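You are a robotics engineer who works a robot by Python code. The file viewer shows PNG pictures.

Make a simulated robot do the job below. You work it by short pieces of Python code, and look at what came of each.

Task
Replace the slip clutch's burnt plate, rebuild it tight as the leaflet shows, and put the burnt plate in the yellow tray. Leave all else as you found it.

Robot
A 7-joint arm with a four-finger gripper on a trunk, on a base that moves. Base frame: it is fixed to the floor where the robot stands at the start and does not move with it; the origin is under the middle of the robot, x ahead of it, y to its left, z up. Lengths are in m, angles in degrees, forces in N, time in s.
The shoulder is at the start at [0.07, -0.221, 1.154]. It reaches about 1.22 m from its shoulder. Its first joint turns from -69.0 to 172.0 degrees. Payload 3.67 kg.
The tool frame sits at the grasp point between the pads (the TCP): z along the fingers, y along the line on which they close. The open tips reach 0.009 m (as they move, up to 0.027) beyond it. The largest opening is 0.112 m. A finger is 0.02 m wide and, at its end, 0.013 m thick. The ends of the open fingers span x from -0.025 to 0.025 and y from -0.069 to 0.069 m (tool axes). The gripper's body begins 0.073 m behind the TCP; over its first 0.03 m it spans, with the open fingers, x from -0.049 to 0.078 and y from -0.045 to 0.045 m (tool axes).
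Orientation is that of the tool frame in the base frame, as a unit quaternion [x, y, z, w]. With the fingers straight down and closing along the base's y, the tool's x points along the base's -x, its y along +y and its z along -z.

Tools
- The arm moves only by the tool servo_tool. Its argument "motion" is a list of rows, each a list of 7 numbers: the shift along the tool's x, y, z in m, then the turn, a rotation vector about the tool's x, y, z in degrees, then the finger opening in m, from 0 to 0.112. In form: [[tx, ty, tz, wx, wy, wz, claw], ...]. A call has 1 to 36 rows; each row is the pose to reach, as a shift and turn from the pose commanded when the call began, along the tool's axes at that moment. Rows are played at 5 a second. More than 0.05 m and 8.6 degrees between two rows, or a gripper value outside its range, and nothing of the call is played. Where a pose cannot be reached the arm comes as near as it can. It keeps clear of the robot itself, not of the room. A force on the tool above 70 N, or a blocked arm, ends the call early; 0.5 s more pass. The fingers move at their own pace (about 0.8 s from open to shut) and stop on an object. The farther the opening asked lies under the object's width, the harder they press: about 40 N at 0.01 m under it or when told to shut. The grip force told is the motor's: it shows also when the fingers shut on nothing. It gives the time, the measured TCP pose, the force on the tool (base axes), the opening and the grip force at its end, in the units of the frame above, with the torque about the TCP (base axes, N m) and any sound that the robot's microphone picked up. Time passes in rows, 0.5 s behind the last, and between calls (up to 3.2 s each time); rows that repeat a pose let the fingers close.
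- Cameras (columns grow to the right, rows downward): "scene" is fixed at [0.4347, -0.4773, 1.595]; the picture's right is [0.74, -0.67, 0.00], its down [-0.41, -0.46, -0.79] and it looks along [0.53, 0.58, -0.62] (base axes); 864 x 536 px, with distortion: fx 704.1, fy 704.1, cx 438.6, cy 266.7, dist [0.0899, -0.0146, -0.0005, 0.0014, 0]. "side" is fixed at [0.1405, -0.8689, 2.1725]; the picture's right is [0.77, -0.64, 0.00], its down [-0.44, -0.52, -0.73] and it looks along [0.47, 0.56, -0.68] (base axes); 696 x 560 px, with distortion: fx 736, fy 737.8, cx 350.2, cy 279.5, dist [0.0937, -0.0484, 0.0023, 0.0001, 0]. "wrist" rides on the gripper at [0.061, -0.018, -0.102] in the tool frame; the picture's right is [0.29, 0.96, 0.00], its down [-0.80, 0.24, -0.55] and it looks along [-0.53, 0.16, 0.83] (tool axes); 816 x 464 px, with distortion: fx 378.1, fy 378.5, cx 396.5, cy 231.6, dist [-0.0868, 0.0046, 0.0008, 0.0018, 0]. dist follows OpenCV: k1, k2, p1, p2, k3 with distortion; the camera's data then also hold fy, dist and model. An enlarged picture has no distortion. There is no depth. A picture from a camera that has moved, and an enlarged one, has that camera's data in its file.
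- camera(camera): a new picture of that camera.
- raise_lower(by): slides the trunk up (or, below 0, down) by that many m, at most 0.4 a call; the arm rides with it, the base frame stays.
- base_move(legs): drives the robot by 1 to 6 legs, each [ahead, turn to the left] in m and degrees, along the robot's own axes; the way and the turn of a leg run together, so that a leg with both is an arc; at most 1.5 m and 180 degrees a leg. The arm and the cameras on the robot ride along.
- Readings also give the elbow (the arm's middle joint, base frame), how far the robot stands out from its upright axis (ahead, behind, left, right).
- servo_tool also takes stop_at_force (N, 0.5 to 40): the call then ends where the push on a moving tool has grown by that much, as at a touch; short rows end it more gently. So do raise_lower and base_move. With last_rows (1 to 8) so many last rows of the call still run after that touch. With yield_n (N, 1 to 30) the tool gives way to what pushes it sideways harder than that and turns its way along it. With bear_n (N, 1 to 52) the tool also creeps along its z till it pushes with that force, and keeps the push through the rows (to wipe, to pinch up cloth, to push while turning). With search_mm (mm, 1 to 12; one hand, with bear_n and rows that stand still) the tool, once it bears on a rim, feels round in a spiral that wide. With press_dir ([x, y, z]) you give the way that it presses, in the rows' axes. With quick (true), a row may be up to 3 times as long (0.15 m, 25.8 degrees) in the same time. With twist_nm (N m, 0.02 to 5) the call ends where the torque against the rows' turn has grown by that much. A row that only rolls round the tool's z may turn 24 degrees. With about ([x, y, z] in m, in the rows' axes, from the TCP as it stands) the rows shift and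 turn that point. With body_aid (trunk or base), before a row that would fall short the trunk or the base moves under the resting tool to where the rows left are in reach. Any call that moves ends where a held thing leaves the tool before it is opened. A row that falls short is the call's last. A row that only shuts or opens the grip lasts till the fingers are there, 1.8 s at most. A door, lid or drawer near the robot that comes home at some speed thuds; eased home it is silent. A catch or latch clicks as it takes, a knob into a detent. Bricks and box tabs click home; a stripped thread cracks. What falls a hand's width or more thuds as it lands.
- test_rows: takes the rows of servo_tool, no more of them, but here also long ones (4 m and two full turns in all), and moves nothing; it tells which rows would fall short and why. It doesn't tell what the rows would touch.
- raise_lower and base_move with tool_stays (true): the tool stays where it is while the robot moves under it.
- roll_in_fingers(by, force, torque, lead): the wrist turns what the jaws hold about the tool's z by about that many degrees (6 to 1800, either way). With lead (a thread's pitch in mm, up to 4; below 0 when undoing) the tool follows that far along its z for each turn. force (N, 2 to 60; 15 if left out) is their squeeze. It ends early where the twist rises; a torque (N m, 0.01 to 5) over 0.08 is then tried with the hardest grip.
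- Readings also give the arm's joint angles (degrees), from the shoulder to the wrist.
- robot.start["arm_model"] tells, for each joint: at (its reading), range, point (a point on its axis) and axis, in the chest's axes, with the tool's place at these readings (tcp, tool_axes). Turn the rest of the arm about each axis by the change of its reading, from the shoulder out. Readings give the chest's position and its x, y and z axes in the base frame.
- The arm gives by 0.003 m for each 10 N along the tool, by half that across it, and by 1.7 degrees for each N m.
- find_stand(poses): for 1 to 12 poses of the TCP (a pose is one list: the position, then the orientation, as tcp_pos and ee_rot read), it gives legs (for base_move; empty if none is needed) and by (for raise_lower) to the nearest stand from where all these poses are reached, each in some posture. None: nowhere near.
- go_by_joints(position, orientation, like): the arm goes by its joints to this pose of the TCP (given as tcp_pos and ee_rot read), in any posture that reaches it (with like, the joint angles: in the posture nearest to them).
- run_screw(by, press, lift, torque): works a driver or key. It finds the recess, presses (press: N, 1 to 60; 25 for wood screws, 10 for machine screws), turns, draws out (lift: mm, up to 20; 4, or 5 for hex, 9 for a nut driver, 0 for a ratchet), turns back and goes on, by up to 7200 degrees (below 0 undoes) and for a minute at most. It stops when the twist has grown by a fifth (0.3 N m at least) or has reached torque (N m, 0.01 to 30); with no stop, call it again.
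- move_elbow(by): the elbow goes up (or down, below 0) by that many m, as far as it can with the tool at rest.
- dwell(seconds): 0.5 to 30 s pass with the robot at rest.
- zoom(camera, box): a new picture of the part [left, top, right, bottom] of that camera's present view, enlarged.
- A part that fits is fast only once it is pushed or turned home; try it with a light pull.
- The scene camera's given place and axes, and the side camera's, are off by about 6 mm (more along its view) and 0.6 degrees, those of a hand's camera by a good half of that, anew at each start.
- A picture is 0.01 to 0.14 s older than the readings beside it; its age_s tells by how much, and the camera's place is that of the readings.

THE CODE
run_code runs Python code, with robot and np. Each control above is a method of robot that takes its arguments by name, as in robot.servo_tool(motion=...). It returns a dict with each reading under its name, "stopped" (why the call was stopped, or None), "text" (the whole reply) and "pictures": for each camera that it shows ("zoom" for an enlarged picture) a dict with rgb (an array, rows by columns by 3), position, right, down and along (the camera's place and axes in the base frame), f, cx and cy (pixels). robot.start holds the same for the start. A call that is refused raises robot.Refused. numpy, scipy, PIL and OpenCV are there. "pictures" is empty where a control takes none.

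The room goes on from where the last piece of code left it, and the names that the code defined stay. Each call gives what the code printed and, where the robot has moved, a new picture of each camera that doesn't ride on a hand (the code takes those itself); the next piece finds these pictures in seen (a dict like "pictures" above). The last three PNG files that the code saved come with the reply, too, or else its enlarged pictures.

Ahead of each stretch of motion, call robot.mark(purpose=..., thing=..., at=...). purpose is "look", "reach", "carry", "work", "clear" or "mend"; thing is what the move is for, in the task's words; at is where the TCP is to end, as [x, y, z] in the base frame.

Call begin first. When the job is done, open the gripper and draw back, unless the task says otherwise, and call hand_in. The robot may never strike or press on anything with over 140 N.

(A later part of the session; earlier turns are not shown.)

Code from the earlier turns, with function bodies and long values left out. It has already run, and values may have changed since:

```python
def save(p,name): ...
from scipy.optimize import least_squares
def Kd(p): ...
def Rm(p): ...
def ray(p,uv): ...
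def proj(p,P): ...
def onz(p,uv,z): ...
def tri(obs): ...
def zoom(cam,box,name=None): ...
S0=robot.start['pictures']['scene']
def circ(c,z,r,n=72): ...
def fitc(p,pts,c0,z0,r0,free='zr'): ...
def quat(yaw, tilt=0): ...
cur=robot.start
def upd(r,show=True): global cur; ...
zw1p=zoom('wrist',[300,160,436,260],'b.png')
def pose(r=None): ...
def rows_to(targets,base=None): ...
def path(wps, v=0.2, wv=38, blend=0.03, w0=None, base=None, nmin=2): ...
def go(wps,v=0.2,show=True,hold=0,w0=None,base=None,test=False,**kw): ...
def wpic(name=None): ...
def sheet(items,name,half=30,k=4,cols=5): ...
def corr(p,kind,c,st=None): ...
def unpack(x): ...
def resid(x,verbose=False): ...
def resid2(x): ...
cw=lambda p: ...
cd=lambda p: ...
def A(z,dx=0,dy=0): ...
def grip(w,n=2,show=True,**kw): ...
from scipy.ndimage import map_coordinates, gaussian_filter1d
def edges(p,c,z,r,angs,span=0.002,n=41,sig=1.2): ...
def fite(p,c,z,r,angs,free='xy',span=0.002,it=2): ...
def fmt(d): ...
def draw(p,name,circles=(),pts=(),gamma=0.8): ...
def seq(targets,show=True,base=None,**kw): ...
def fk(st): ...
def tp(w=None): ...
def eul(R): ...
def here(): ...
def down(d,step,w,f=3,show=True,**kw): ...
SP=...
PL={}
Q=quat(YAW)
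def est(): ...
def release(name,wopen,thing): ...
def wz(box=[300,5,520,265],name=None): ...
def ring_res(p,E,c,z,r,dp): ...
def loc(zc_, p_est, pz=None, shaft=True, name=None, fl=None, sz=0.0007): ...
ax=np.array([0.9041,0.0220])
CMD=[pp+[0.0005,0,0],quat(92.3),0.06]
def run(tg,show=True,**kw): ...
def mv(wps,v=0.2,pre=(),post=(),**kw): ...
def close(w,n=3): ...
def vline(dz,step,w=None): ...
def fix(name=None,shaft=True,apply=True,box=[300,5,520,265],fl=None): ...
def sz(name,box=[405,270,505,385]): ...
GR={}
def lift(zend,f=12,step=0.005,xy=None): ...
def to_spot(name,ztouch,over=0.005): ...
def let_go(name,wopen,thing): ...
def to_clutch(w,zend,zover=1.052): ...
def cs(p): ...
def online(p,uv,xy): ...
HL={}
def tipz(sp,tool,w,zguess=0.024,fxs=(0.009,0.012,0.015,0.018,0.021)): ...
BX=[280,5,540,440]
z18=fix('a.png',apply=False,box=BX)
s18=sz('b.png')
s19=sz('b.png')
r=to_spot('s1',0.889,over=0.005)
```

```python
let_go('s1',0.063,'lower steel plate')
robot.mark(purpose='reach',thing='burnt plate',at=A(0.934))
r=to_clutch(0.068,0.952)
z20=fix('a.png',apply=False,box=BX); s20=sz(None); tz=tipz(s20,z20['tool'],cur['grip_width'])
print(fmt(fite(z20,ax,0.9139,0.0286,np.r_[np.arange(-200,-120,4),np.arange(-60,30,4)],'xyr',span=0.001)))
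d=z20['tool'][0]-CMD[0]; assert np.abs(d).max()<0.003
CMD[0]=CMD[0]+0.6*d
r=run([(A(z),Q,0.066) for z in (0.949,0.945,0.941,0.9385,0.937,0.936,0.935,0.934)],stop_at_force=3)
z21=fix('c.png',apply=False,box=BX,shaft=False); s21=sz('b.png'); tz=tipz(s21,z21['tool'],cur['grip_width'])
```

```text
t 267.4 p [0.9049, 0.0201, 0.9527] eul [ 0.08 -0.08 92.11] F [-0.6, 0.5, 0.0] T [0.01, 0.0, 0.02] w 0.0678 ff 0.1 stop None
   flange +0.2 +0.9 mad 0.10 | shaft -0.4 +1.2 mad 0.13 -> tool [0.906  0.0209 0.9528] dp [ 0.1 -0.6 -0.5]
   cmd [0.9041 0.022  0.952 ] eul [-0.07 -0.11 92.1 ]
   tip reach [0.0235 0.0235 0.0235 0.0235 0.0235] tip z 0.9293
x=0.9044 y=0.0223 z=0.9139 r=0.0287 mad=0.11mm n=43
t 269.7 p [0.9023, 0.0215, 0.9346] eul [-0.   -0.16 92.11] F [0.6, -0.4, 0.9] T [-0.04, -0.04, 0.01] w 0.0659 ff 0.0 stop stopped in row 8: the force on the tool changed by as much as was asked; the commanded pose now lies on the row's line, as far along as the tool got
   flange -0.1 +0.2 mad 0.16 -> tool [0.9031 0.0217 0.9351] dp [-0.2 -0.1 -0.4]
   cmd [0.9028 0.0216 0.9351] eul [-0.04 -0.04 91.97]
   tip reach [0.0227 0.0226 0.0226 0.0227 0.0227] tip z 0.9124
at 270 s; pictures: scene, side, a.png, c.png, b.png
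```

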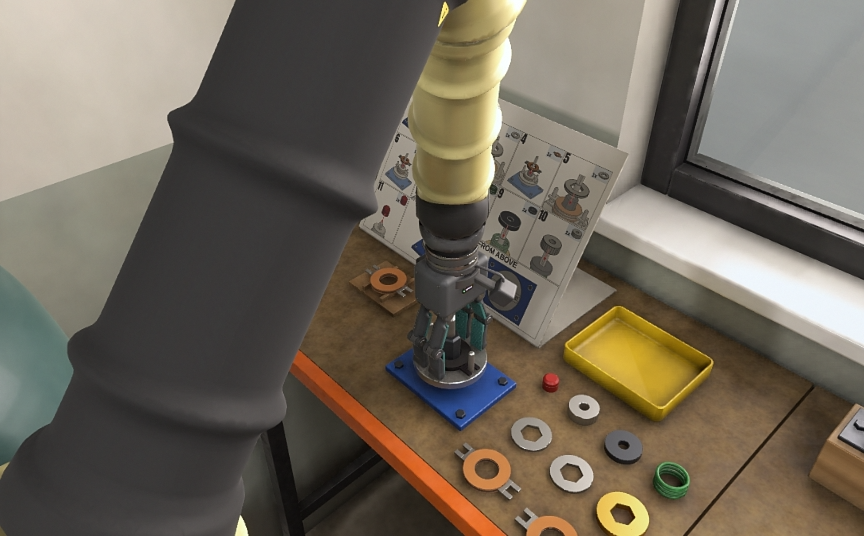

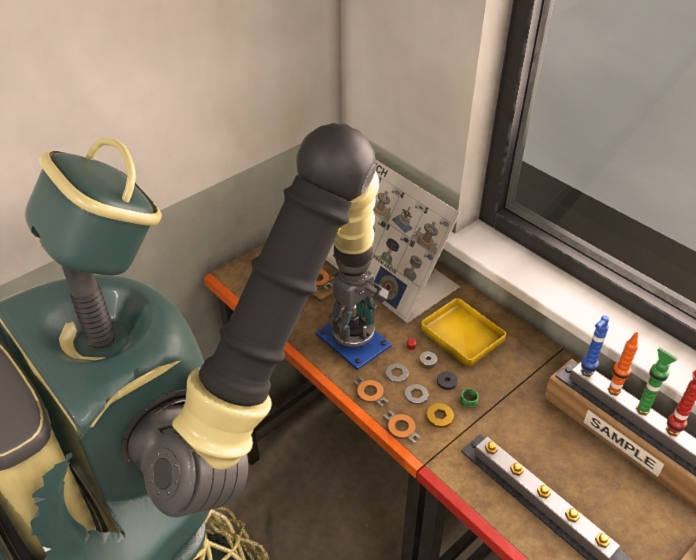

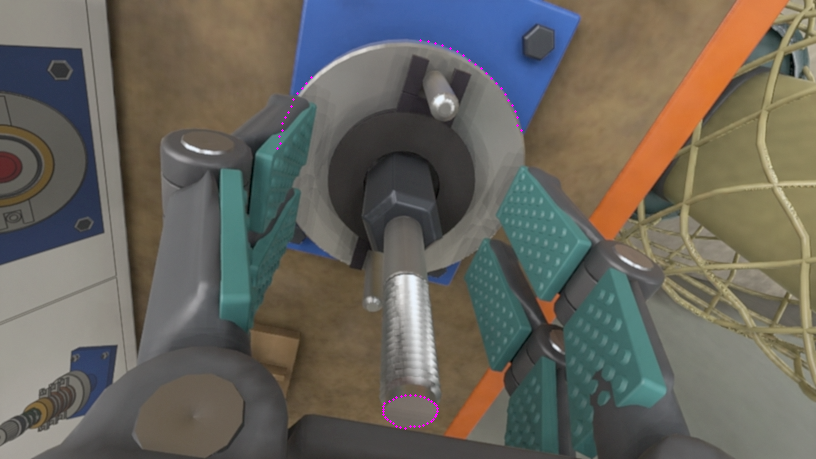

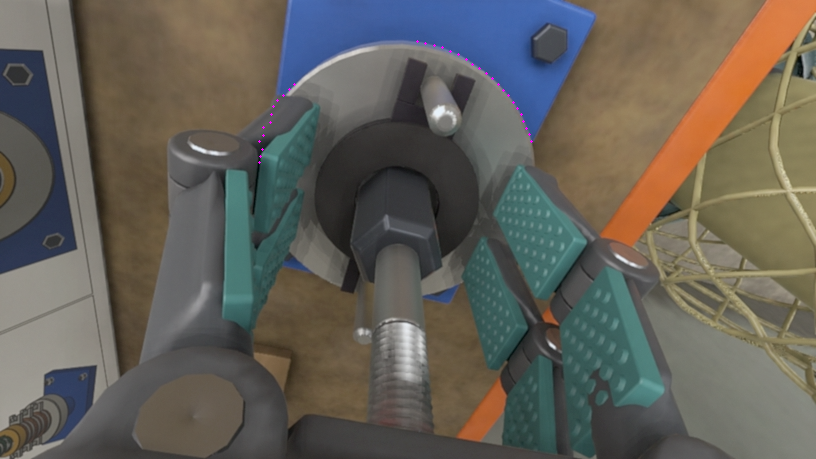

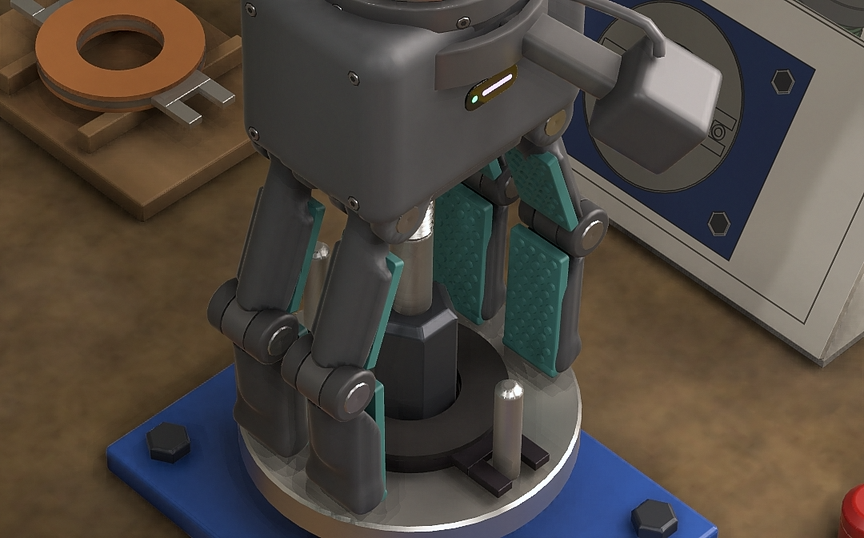

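```python
CMD[0]=np.array([0.9031,0.0217,0.9351])
t=[0.9037,0.0219,0.9351]
run([(t,Q,0.06)]+[(t,Q,0.048)]*3)
GR['burnt']=fix('a.png',apply=False,box=BX,shaft=False); s22=sz('b.png'); tipz(s22,GR['burnt']['tool'],cur['grip_width'])
assert 0.0535<cur['grip_width']<0.058
for uv in [(619,307),(565,345),(659,407),(713,360)]:
    print('tray',onz(cs(S0),uv,0.887))
TR=(1.112,-0.138)
robot.mark(purpose='carry',thing='burnt plate',at=[*TR,0.893])
r=lift(1.044,f=8,xy=CMD[0][:2].copy())
HL['burnt']=fix('c.png',apply=False,shaft=False)
```

```text
t 271.1 p [0.903, 0.0235, 0.9336] eul [-0.08 -0.08 92.11] F [-0.2, 0.8, 0.4] T [-0.02, -0.02, -0.05] w 0.0558 ff 23.8 stop None
   mean force: [-0.26, 0.0, 0.26]
   flange +0.4 +0.6 mad 0.07 -> tool [0.9042 0.0227 0.9348] dp [-0.6 -0.4 -0.7]
   cmd [0.9037 0.0219 0.9351] eul [-0.1  -0.04 92.01]
   tip reach [0.0233 0.0247 0.0247 0.0247 0.0246] tip z 0.9101
tray [ 1.176  -0.0579  0.887 ]
tray [ 1.0531 -0.0568  0.887 ]
tray [ 1.0556 -0.2089  0.887 ]
tray [ 1.1814 -0.209   0.887 ]
t 276.1 p [0.9032, 0.023, 1.0428] eul [-0.08 -0.08 92.11] F [-0.6, 0.1, -1.0] T [0.06, 0.05, -0.03] w 0.0558 ff 23.6 stop None
   flange -0.0 +0.1 mad 0.08 -> tool [0.9043 0.023  1.0433] dp [ 0.  -0.1  0.2]
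   cmd [0.9037 0.0219 1.044 ] eul [-0.16 -0.05 92.01]
at 276 s; pictures: scene, side, a.png, b.png, c.png
```

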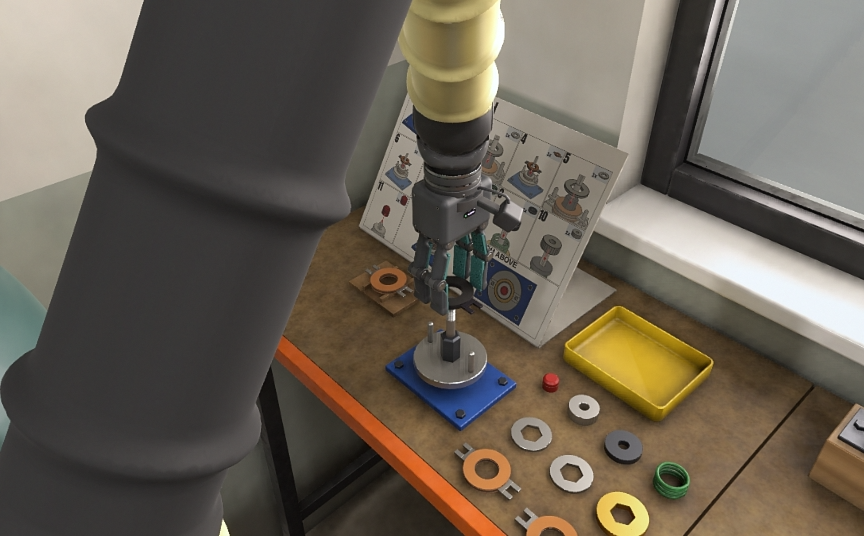

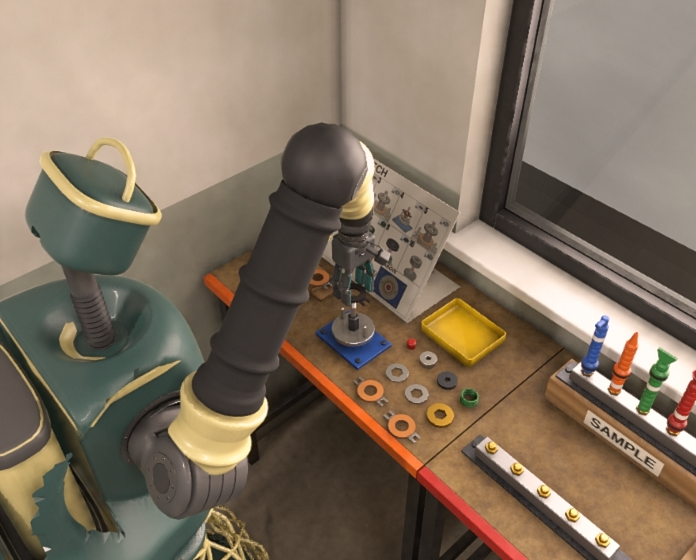

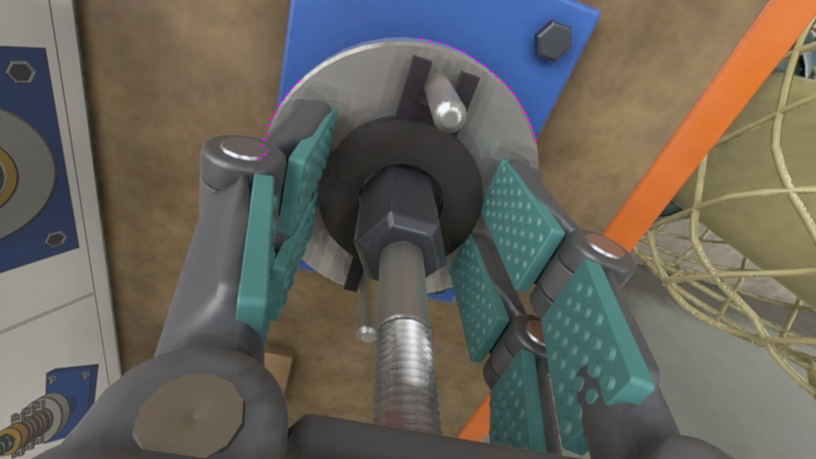

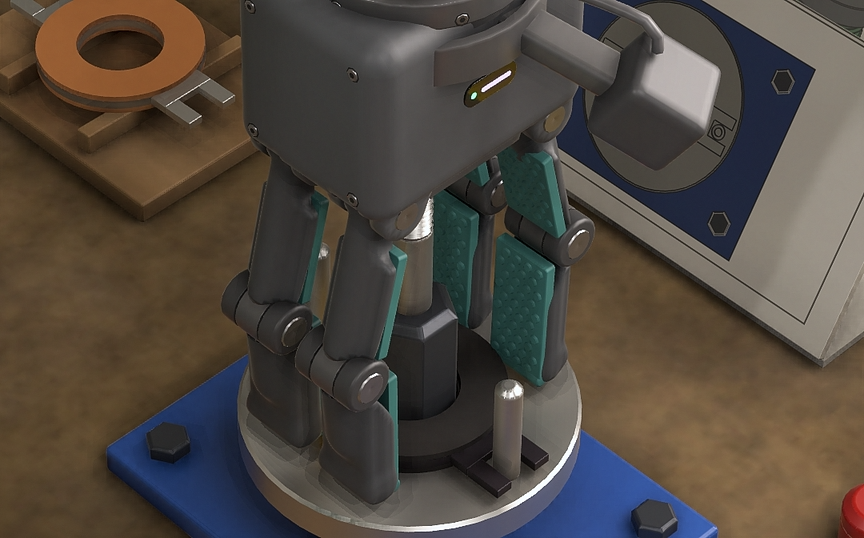

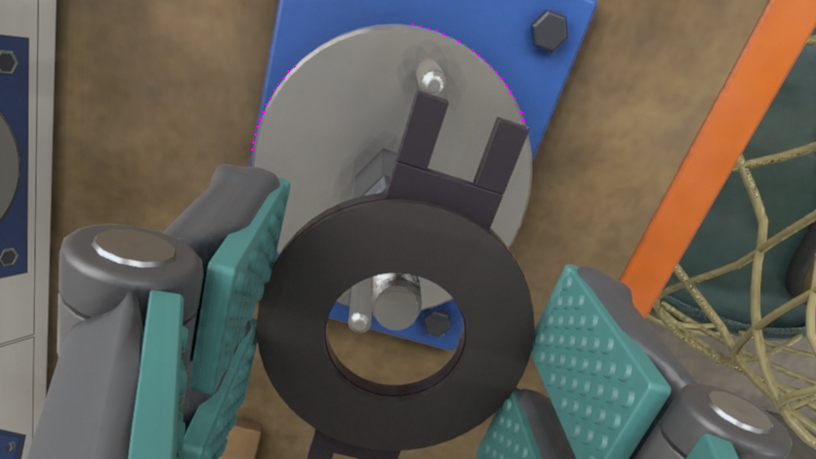

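```python
TR=(1.116,-0.134); w=CMD[2]
r=mv([([0.915,0.003,1.05],Q,w),([0.97,-0.07,1.045],Q,w),([*TR,0.965],Q,w),([*TR,0.925],Q,w)],v=[0.1,0.18,0.2,0.12])
here(); wt=cw(wpic('a.png')); print(r['joint angles'])
zoom('scene',[550,290,730,430],'b.png');
```

```text
t 279.0 p [1.1153, -0.1352, 0.9247] eul [-0.08 -0.08 92.11] F [0.3, -0.5, -0.1] T [-0.02, 0.02, -0.02] w 0.0558 ff 24.1 stop None
  tool [ 1.1152 -0.1343  0.926 ] [-0.24 -0.22 91.97]
[130.3, 9.6, 20.3, 92.2, -30.8, -45.3, -62.9]
at 279 s; pictures: scene, side, a.png, b.png
```

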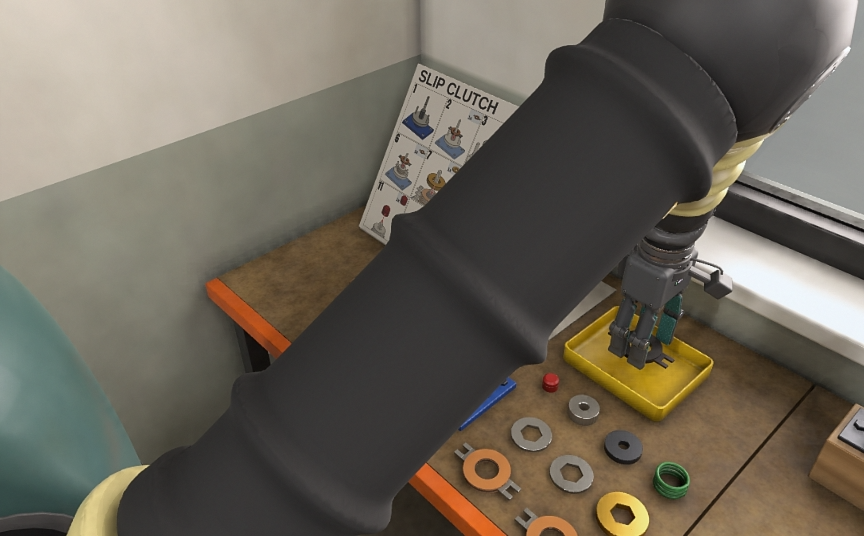

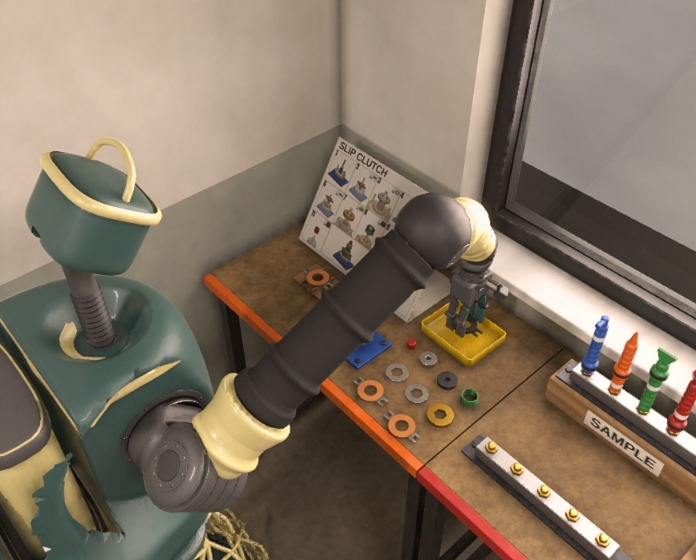

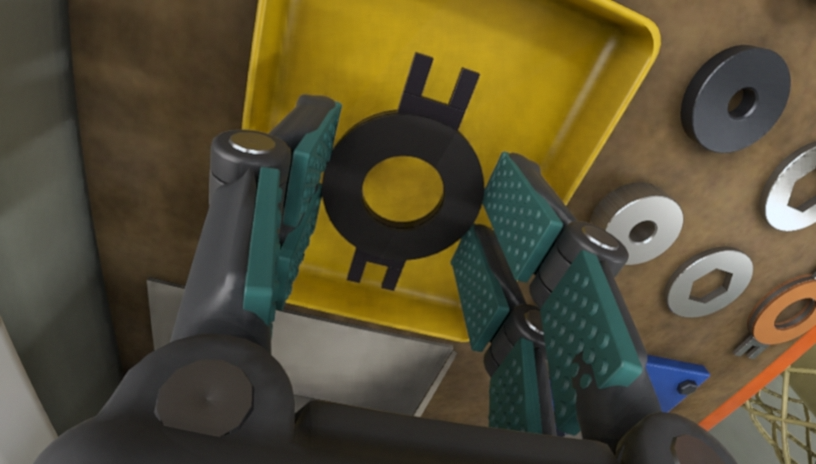

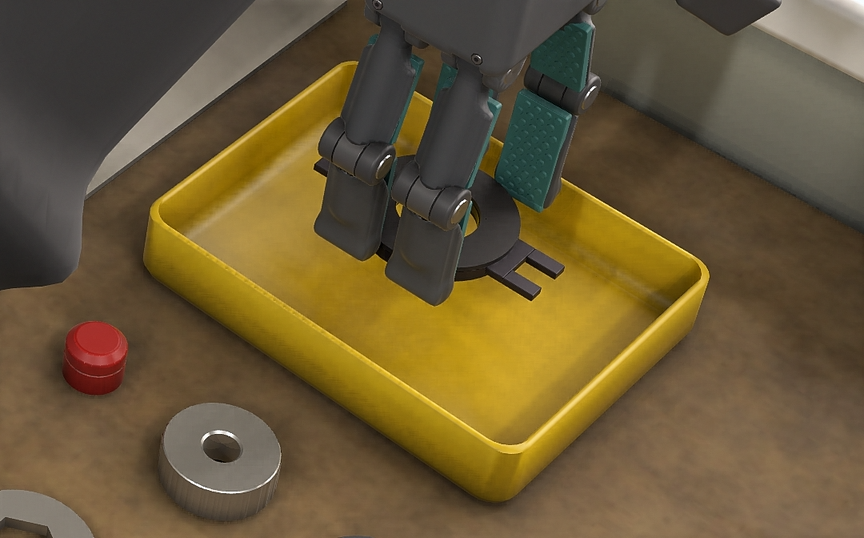

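```python
z1=cw(zw1p)
E=np.array([onz(z1,uv,0.881) for uv in [(209,192),(200,262),(573,266),(553,334)]]); d=E[2:].mean(0)-E[:2].mean(0); print(E.mean(0),np.degrees(np.arctan2(d[1],d[0])),np.linalg.norm(d))
print('leaflet top',online(cs(S0),(629,151),[1.14,-0.017]),online(cs(S0),(629,151),[1.16,-0.017]))
tg=[([*TR,z],Q,w) for z in (0.921,0.916,0.911,0.906,0.902,0.899,0.897,0.896,0.895,0.894,0.893,0.892,0.891,0.890,0.889,0.888,0.887)]
r=run(tg,stop_at_force=3); here()
assert r['stopped'] and r['tcp_pos'][2]<0.897
let_go('burnt',0.064,'burnt plate')
NEW=np.array([0.9607,0.2288]); yn=np.degrees(np.arctan2(d[1],d[0])); QN=quat(yn)
robot.mark(purpose='reach',thing='spare friction plate',at=[*NEW,0.904])
r=mv([([*TR,0.96],Q,0.064),([0.995,-0.07,1.045],Q,0.068),([0.975,0.08,1.045],Q,0.07),([*NEW,0.985],QN,0.07),([*NEW,0.935],QN,0.07)],v=[0.13,0.2,0.22,0.2,0.1])
here(); zn=wz([300,5,520,265],'a.png'); sn=sz('b.png',[335,215,445,325])
```

```text
[0.9609 0.2288 0.881 ] 93.0889499983883 0.09214916659720229
leaflet top (np.float64(1.1517377710581633), np.float64(0.02498713531015771)) (np.float64(1.1426512909026583), np.float64(0.014636695674065683))
t 282.1 p [1.1139, -0.1339, 0.8922] eul [-0.08 -0.08 92.11] F [0.0, 0.1, 1.1] T [-0.01, 0.03, 0.04] w 0.0558 ff 23.4 stop stopped in row 13: the force on the tool changed by as much as was asked; the commanded pose now lies on the row's line, as far along as the tool got
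  tool [ 1.115  -0.1333  0.8932] [-0.04 -0.1  92.06]
t 287.7 p [0.9617, 0.23, 0.9351] eul [-0.24  0.09 93.08] F [-0.7, 0.0, 0.0] T [0.03, 0.02, 0.02] w 0.0692 ff 0.0 stop None
  tool [0.9617 0.2305 0.9348] [-0.18  0.06 92.88]
at 288 s; pictures: scene, side, a.png, b.png
```

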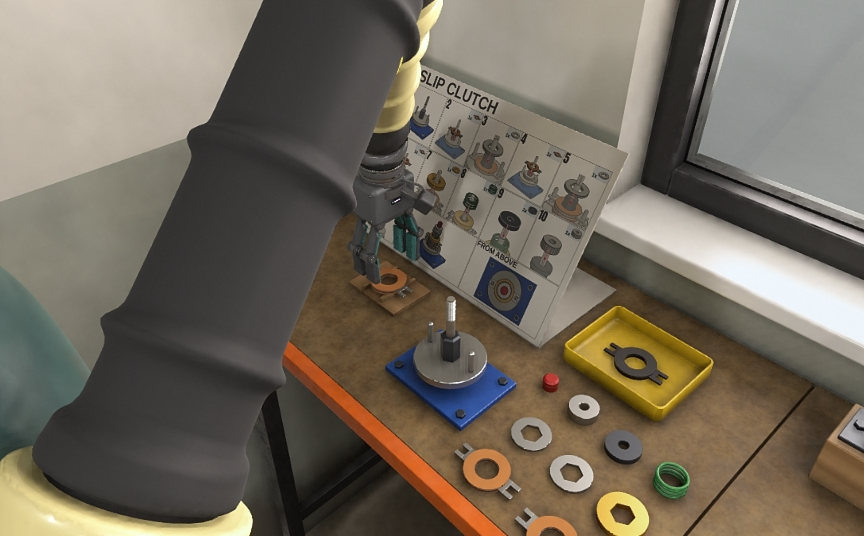

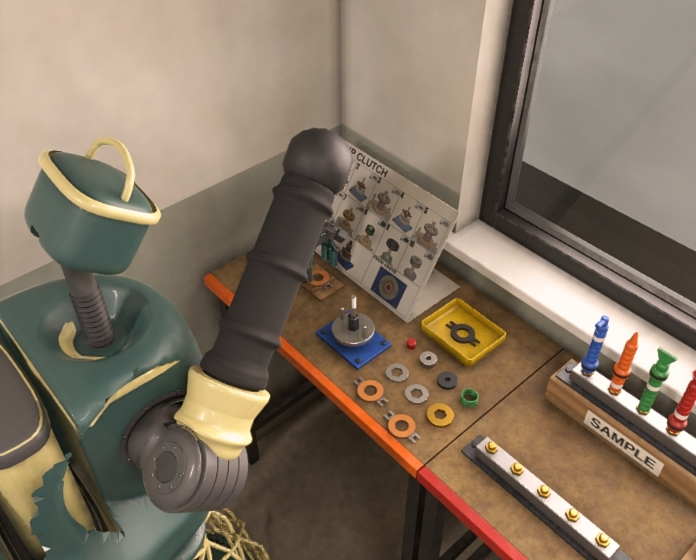

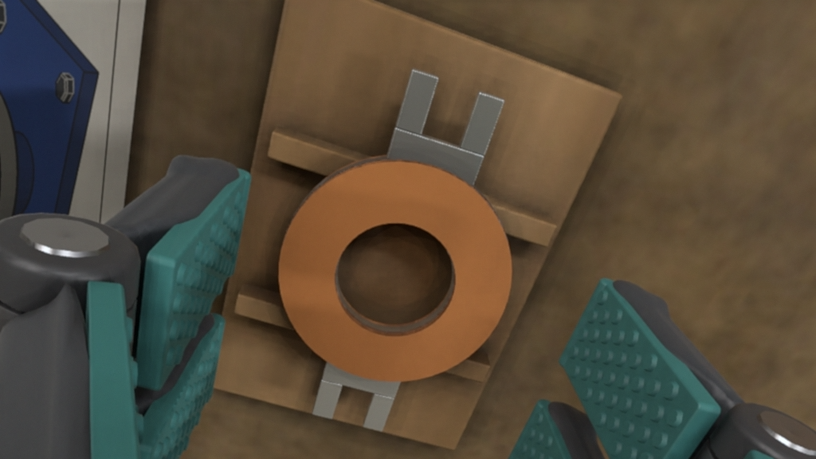

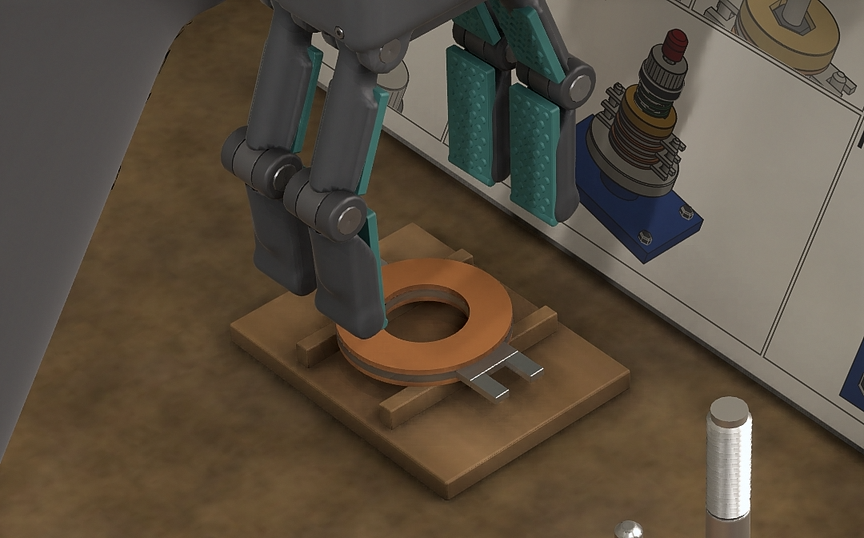

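```python
def toolpic(zc_,tool=None):
    # picture with its camera expressed in a level frame that rides on the tool (origin TCP, as at yaw 90)
    q,R=tool or zc_['tool']; T=quat(90)*R.inv(); o=dict(zc_)
    o['position']=T.apply(np.array(zc_['position'])-q)
    for k in ('right','down','along'): o[k]=T.apply(zc_[k])
    return o
def wtool(box=[300,5,520,265]):
    z=wz(box); zc_=cw(z); zc_['tool']=tp(z); return zc_
OA=np.r_[np.arange(-200,-120,3),np.arange(-60,20,3),np.arange(30,60,3),np.arange(120,150,3)]
for k,zz in (('f3',-0.018),('f2',-0.0191),('burnt',-0.0209)):
    t=toolpic(HL[k]); print(k,fmt(fite(t,[0,0],zz,0.0287,np.r_[np.arange(-160,-120,3),np.arange(-60,-20,3),np.arange(20,65,3),np.arange(115,160,3)],'xyr',span=0.0015,it=3)),'| hole',fmt(fite(t,[0,0],zz,0.0148,np.arange(-190,10,4),'xyr',span=0.0015,it=3)))
znc=cw(zn); znc['tool']=tp(zn); t=toolpic(znc)
f=fite(t,[0,0],-0.052,0.0288,OA,'xyz',span=0.003,it=3); print(fmt(f))
h=fite(t,[f['x'],f['y']],f['z'],0.0148,np.arange(-190,10,4),'xyr',span=0.001,it=3); print(fmt(h))
g=fite(sn,NEW,0.8831,0.0287,np.arange(-120,100,4),'xyr',span=0.002,it=3); print('scene',fmt(g))
print(fmt(fite(znc,NEW,0.8831,0.0288,OA,'xyr',span=0.003,it=3)))
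tipz(sn,znc['tool'],cur['grip_width'])
E=np.array([onz(t,uv,f['z']-0.002) for uv in [(412,70),(504,99),(313,414),(383,430)]]); d=E[2:].mean(0)-E[:2].mean(0); print(E,E.mean(0),np.degrees(np.arctan2(d[1],d[0])))
draw(t,'a.png',[],[f['E'],h['E']])
```

```text
f3 x=-0.0006 y=0.0006 z=-0.0180 r=0.0289 mad=0.12mm n=53 | hole x=-0.0007 y=0.0007 z=-0.0180 r=0.0149 mad=0.05mm n=50
f2 x=-0.0005 y=0.0002 z=-0.0191 r=0.0286 mad=0.07mm n=56 | hole x=-0.0005 y=0.0001 z=-0.0191 r=0.0147 mad=0.07mm n=50
burnt x=-0.0004 y=-0.0005 z=-0.0209 r=0.0288 mad=0.11mm n=58 | hole x=-0.0003 y=-0.0008 z=-0.0209 r=0.0145 mad=0.05mm n=50
x=-0.0009 y=-0.0003 z=-0.0518 r=0.0288 mad=0.04mm n=74
x=-0.0009 y=-0.0002 z=-0.0518 r=0.0149 mad=0.04mm n=50
scene x=0.9621 y=0.2297 z=0.8831 r=0.0289 mad=0.07mm n=55
x=0.9610 y=0.2301 z=0.8831 r=0.0288 mad=0.04mm n=74
   tip reach [0.0212 0.0212 0.0213 0.0213 0.0212] tip z 0.9136
[[ 0.0094 -0.046  -0.0538]
 [-0.0113 -0.0463 -0.0538]
 [ 0.0093  0.0456 -0.0538]
 [-0.0115  0.0453 -0.0538]] [-0.001  -0.0004 -0.0538] 90.08939322315018
at 288 s; pictures: a.png
```

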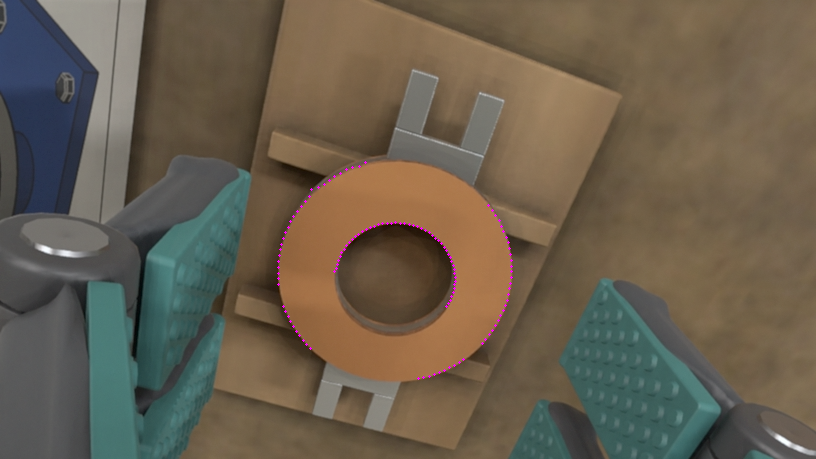

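```python
t=CMD[0]+[-0.0003,-0.0002,-0.0315]
mv([(t,QN,0.066)],v=0.06,post=[(t,QN,0.048)]*3)
zg=wtool(); save(zg,'a.png'); tg_=toolpic(zg); sn2=sz('b.png',[335,215,445,325])
IA=np.r_[np.arange(-160,-120,3),np.arange(-60,-20,3),np.arange(20,65,3),np.arange(115,160,3)]
f=fite(tg_,[0,0],-0.0205,0.0288,IA,'xyz',span=0.002,it=3); print(fmt(f))
tipz(sn2,zg['tool'],cur['grip_width']); here();
```

```text
t 289.8 p [0.9602, 0.2291, 0.9033] eul [ 0.08  0.08 92.92] F [-0.6, 0.1, 0.5] T [-0.01, 0.05, -0.02] w 0.0563 ff 24.2 stop None
   mean force: [-0.24, 0.47, 0.71]
x=-0.0006 y=-0.0008 z=-0.0199 r=0.0288 mad=0.04mm n=58
   tip reach [0.0221 0.0259 0.0257 0.0257 0.0258] tip z 0.8790
  tool [0.9621 0.2297 0.9047] [ 0.02  0.07 92.81]
at 290 s; pictures: scene, side, a.png, b.png
```

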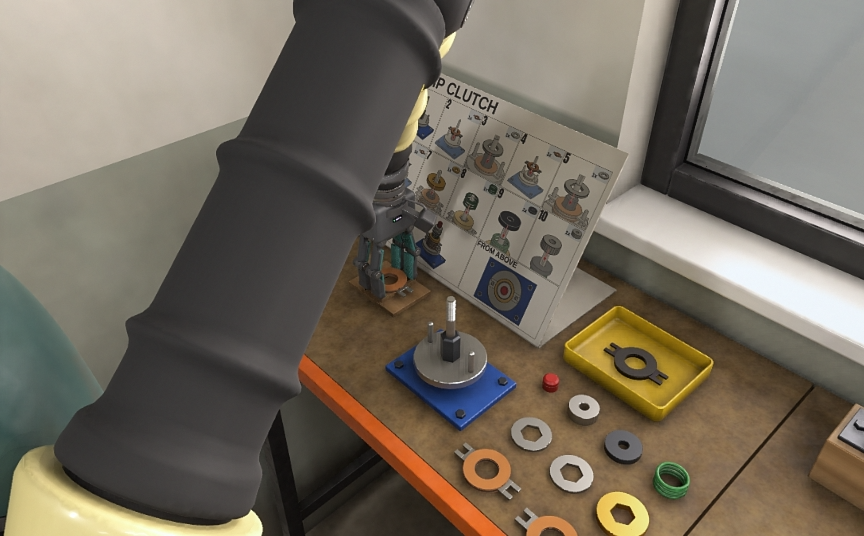

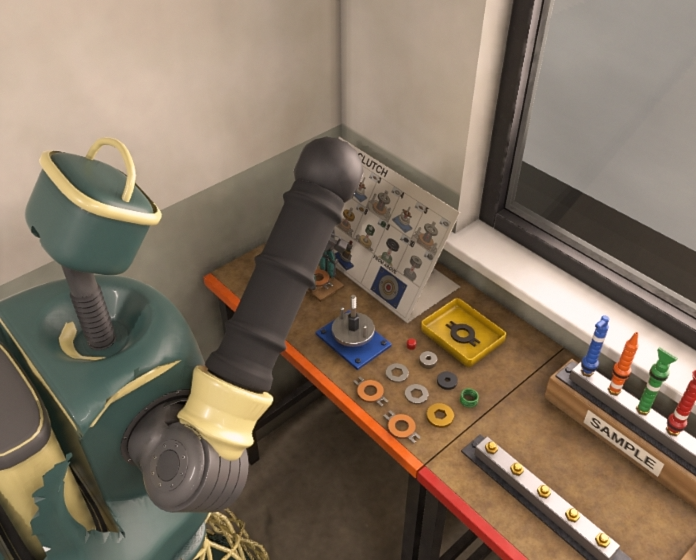

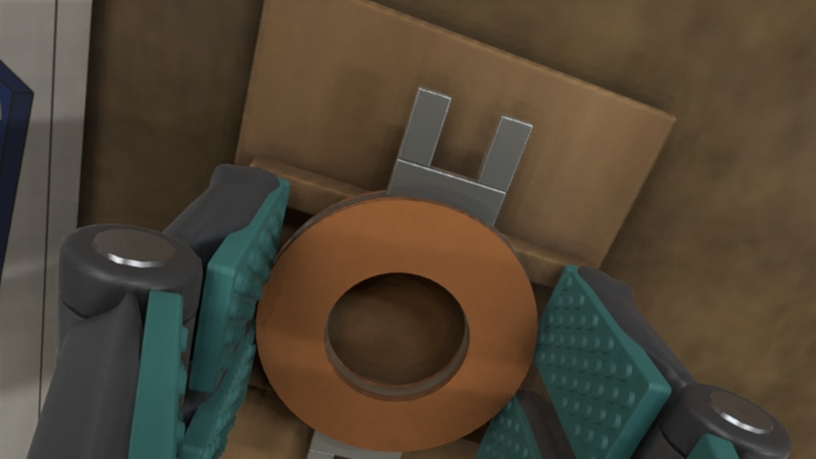

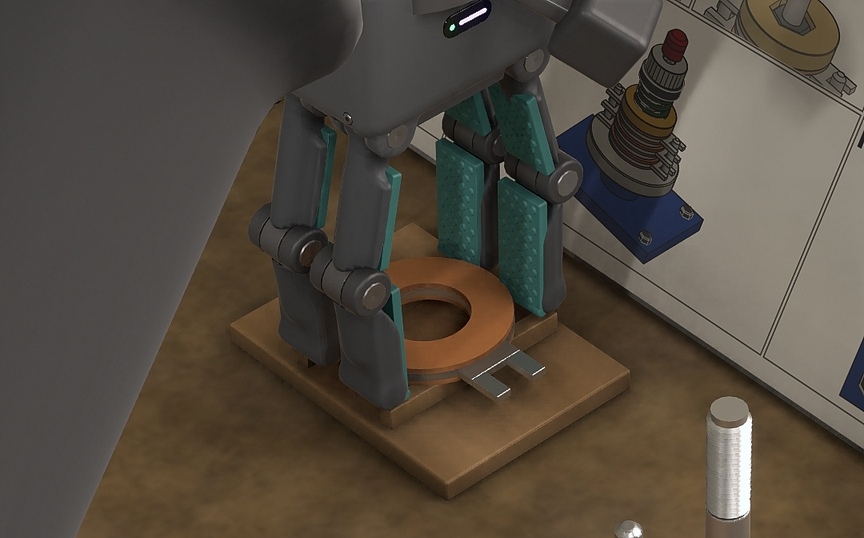

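```python
def to_shaft(off,zend,zover,R=None,rise=0.05):
    # off: where the part's centre sits from the TCP (base axes)
    R=R or Q; p=CMD[0]; w=CMD[2]; c=ax-np.array(off[:2]); d=c-p[:2]; u=d/np.linalg.norm(d)
    return mv([(p+[0,0,0.006],CMD[1],w),(p+[0,0,rise+0.02],CMD[1],w),(np.r_[c-u*0.075,zover],R,w),(np.r_[c-u*0.012,zover+0.002],R,w),(np.r_[c,zover],R,w),(np.r_[c,zover-0.004],R,w),(np.r_[c,zend],R,w)],v=[0.04,0.14,0.2,0.16,0.06,0.03,0.08])
robot.mark(purpose='carry',thing='spare friction plate',at=A(0.935))
r=to_shaft([-0.0006,-0.0008],0.982,1.052)
z23=fix('a.png',apply=False,box=[280,5,540,360]); s23=sz('b.png')
f=fite(z23,ax,z23['tool'][0][2]-0.02,0.0288,IA,'xy',span=0.003,it=3); print('plate',fmt(f))
```

```text
t 293.7 p [0.9054, 0.0231, 0.9805] eul [-0.08  0.08 91.94] F [0.0, 0.2, -0.6] T [-0.02, 0.01, -0.04] w 0.0563 ff 24.2 stop None
   flange +0.2 +0.4 mad 0.09 | shaft -0.4 +0.6 mad 0.11 -> tool [0.9065 0.0234 0.981 ] dp [ 0.2 -0.3 -0.4]
   cmd [0.9047 0.0228 0.982 ] eul [-0.2   0.   91.96]
plate x=0.9061 y=0.0223 z=0.9610 r=0.0288 mad=0.12mm n=58
at 294 s; pictures: scene, side, a.png, b.png
```

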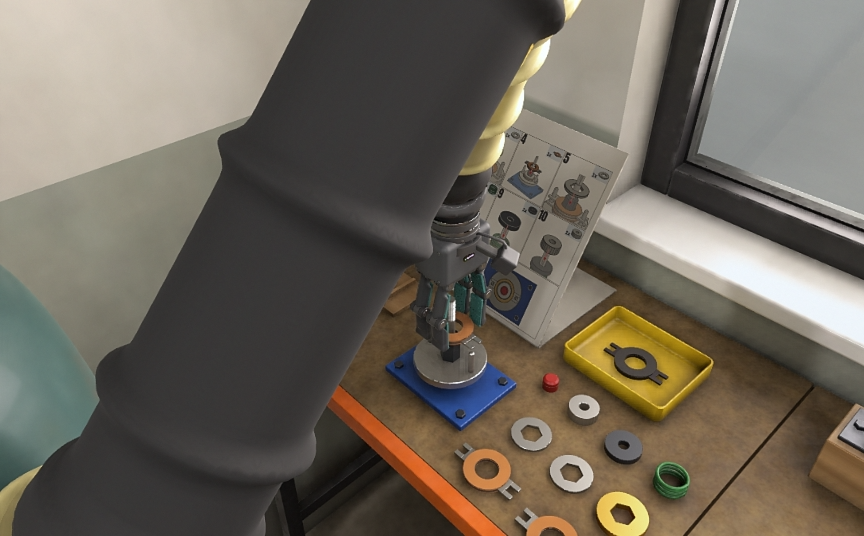

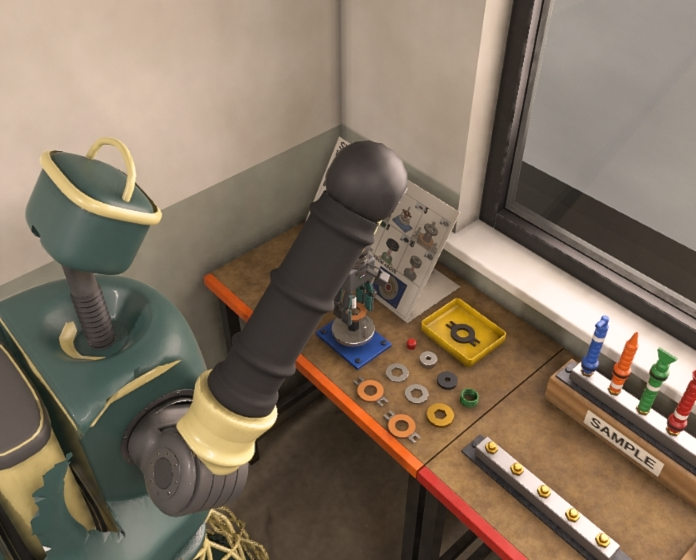

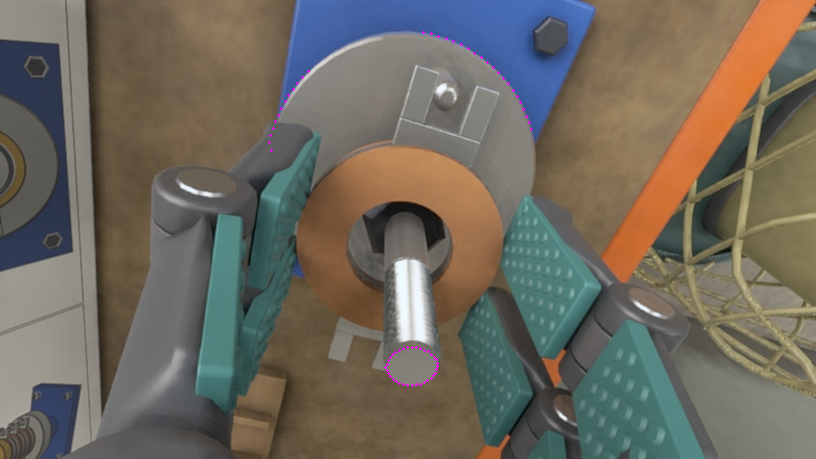

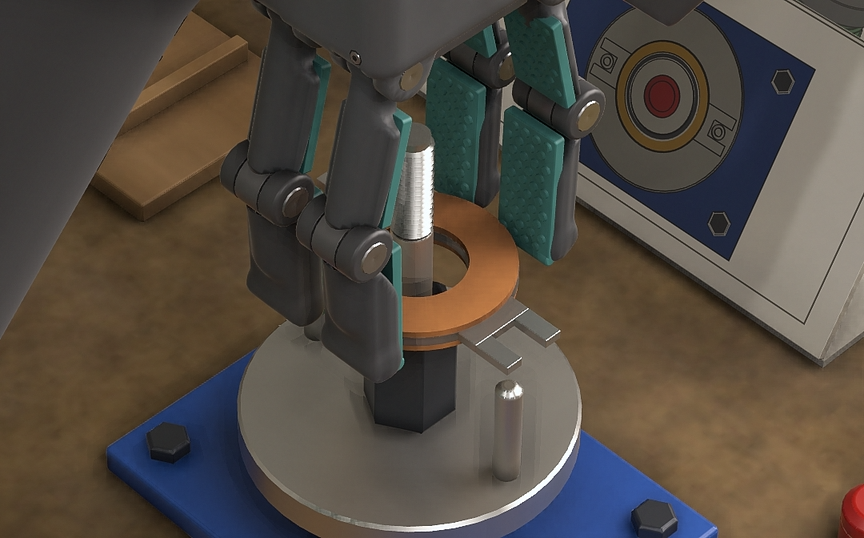

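```python
def lower(dxy,zs_,f=5,R=None):
    c=CMD[0][:2]+np.array(dxy); R=R or CMD[1]
    return run([([c[0],c[1],z],R,CMD[2]) for z in zs_],stop_at_force=f)
CMD[0][2]=0.9812
r=lower([-0.0014,-0.0002],[0.979,0.976,0.974,0.972,0.970,0.968,0.966,0.963,0.959,0.954,0.949,0.944,0.940,0.938,0.9365,0.9355,0.9345,0.9335,0.9325])
z24=fix('a.png',apply=False,box=BX,shaft=False); s24=sz('b.png')
```

```text
t 297.7 p [0.9048, 0.0226, 0.9344] eul [-0.08  0.08 91.94] F [-1.6, -1.2, 4.6] T [0.36, 0.03, -0.06] w 0.0563 ff 23.9 stop None
   flange -0.4 +1.1 mad 0.09 -> tool [0.905  0.0227 0.9343] dp [ 0.4 -1.1 -1.3]
   cmd [0.9033 0.0226 0.9325] eul [-0.06 -0.02 92.13]
at 298 s; pictures: scene, side, a.png, b.png
```

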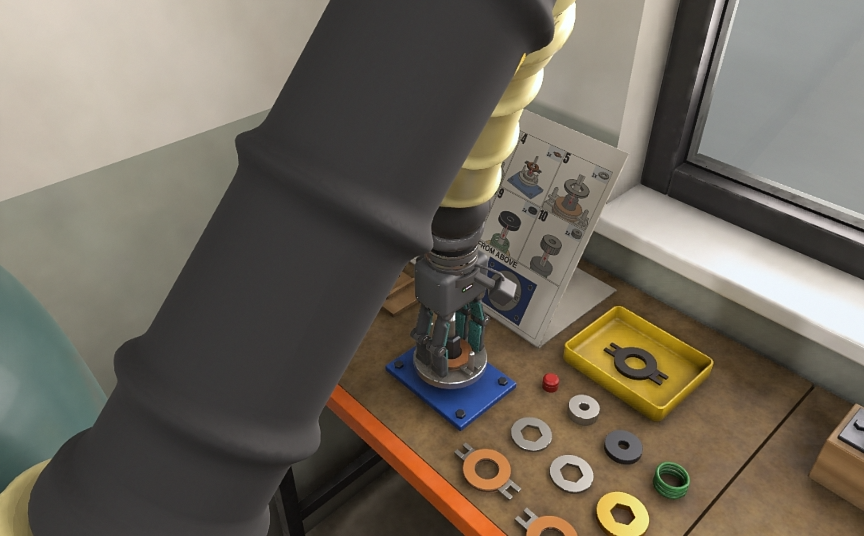

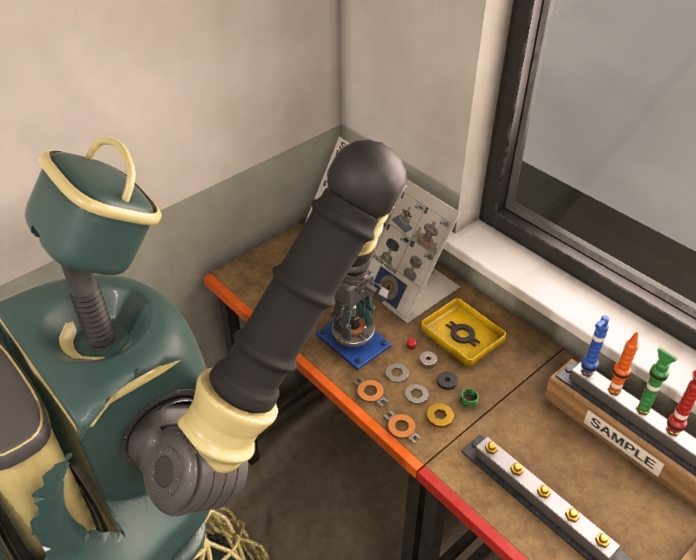

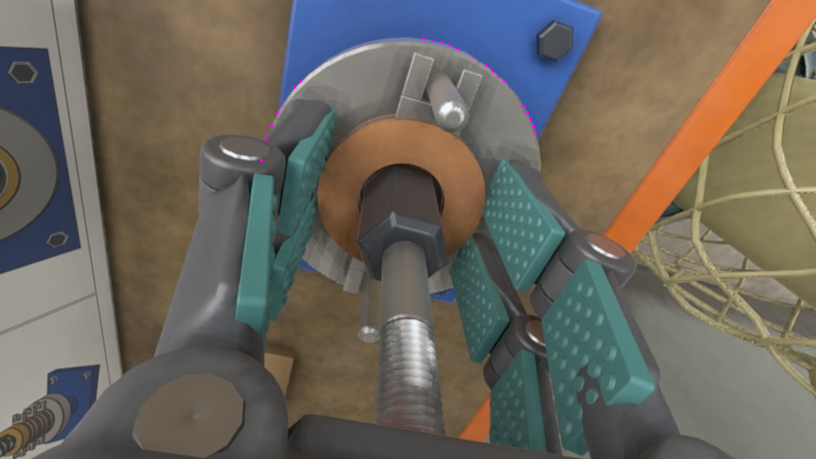

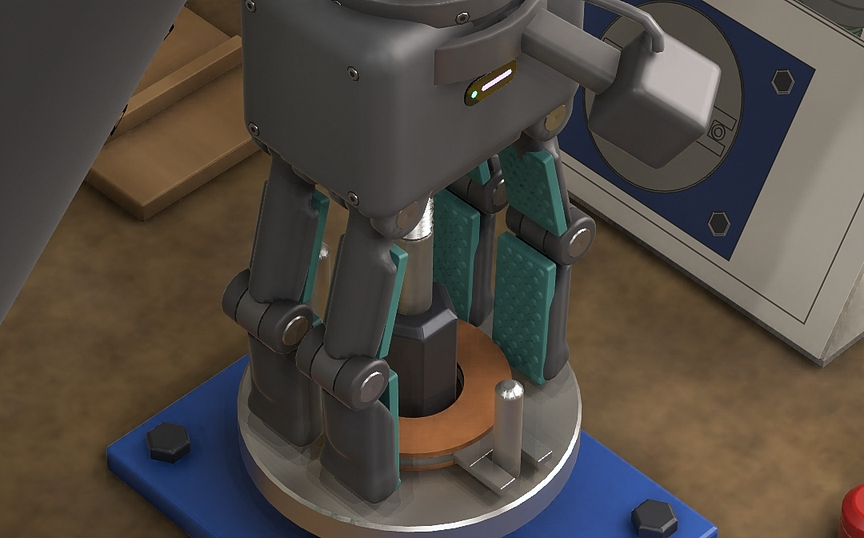

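```python
def hexfit(p,c,z,th,ap=0.0122,sides=range(6),span=0.0012,it=3,free_ap=True):
    img=p['rgb'].astype(float); x=np.array([c[0],c[1],np.radians(th),ap])
    for k in range(it):
        sp=span if k==0 else 0.0006; E=[];S=[]
        for s_ in sides:
            a=x[2]+np.radians(30+60*s_); n=np.array([np.cos(a),np.sin(a)]); tt=np.array([-n[1],n[0]])
            for u in np.linspace(-0.0052,0.0052,12):
                rr=x[3]+np.linspace(-sp,sp,31); X=np.c_[x[:2]+rr[:,None]*n+u*tt,np.full(31,z)]; uv=proj(p,X)
                v=np.array([map_coordinates(img[...,j],[uv[:,1],uv[:,0]],order=1) for j in range(3)])
                g=np.linalg.norm(gaussian_filter1d(v,1.2,axis=1,order=1),axis=0); E.append(uv[np.argmax(g[2:-2])+2]); S.append(s_)
        E=np.array(E);S=np.array(S); W=np.array([onz(p,uv,z)[:2] for uv in E])
        def res(y):
            a=y[2]+np.radians(30+60*S); return (W[:,0]-y[0])*np.cos(a)+(W[:,1]-y[1])*np.sin(a)-y[3]
        s=least_squares(res,x,x_scale=[.001,.001,.05,.001],loss='cauchy',f_scale=0.0001); x=s.x
    print('   hex c',x[:2],'angle %.2f apothem %.4f mad %.2f'%(np.degrees(x[2]),x[3],np.median(np.abs(s.fun))*1e3))
    return x[:2],np.degrees(x[2]),x[3],E
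HZ={'s1':-(0.9415-0.9188),'s2':-(0.9534-0.9308),'brass':-(0.9669-0.9467)}
HL['brass']=zz if isinstance(zz,dict) else None
for k in ('s1','s2'):
    t=toolpic(HL[k]); f=fite(t,[0,0],HZ[k],0.026,np.r_[np.arange(-160,-20,4),np.arange(20,160,4)],'xyr',span=0.0015,it=3); print(k,fmt(f),eul(HL[k]['tool'][1])); hx=hexfit(t,[f['x'],f['y']],HZ[k],0)
draw(t,'c.png',[],[f['E'],hx[3]])
def leave_shaft(wopen,thing,dest,wnext,zover=1.047,zh=0.91,R=None,nextthing=None,zg=0.888):
    R=R or Q; p=CMD[0].copy(); robot.mark(purpose='clear',thing=thing,at=A(zover))
    run([(p,CMD[1],wopen),(p,CMD[1],wopen),(p+[0,0,0.003],CMD[1],wopen)],show=False)
    robot.mark(purpose='reach',thing=nextthing,at=[dest[0],dest[1],zg])
    d=np.array(dest)-ax; u=d/np.linalg.norm(d)
    return mv([(np.r_[p[:2],zover-0.004],CMD[1],wopen),(np.r_[ax+u*0.02,zover+0.004],R,wopen),(np.r_[ax+u*0.07,zover-0.004],R,wnext),([*dest,zh+0.04],R,wnext),([*dest,zh],R,wnext)],v=[0.13,0.13,0.18,0.2,0.1])
CMD[0]=np.array([0.9038,0.0226,0.934])
r=leave_shaft(0.066,'spare friction plate',PL['s1'][0][:2],0.064,nextthing='lower steel plate')
zp=wtool(); t=toolpic(zp); here()
zrel=0.8665-(zp['tool'][0][2]+cur['tcp_pos'][2])/2; print(zrel)
f=fite(t,[0,0],zrel,0.026,np.arange(0,360,4),'xyz',span=0.003,it=3); print(fmt(f)); hx=hexfit(t,[f['x'],f['y']],f['z'],0)
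draw(t,'a.png',[],[f['E'],hx[3]]); sz('b.png');
```

```text
s1 x=-0.0006 y=0.0003 z=-0.0227 r=0.0255 mad=0.09mm n=70 [ 0.07 -0.01 91.63]
   hex c [-0.0005  0.0003] angle 0.81 apothem 0.0123 mad 0.04
s2 x=-0.0008 y=0.0008 z=-0.0226 r=0.0257 mad=0.10mm n=70 [-0.2   0.25 91.67]
   hex c [-0.0007  0.0008] angle -0.12 apothem 0.0124 mad 0.04
t 302.3 p [0.9167, -0.1203, 0.9098] eul [ 0.09  0.24 91.94] F [-0.3, 0.2, -0.3] T [-0.02, -0.04, -0.01] w 0.0642 ff 0.0 stop None
  tool [ 0.917  -0.12    0.9112] [-0.09  0.05 92.01]
-0.04400882500661618
x=-0.0002 y=-0.0009 z=-0.0427 r=0.0260 mad=0.30mm n=90
   hex c [-0.0001 -0.0011] angle 0.52 apothem 0.0125 mad 0.23
at 302 s; pictures: scene, side, c.png, a.png, b.png
```

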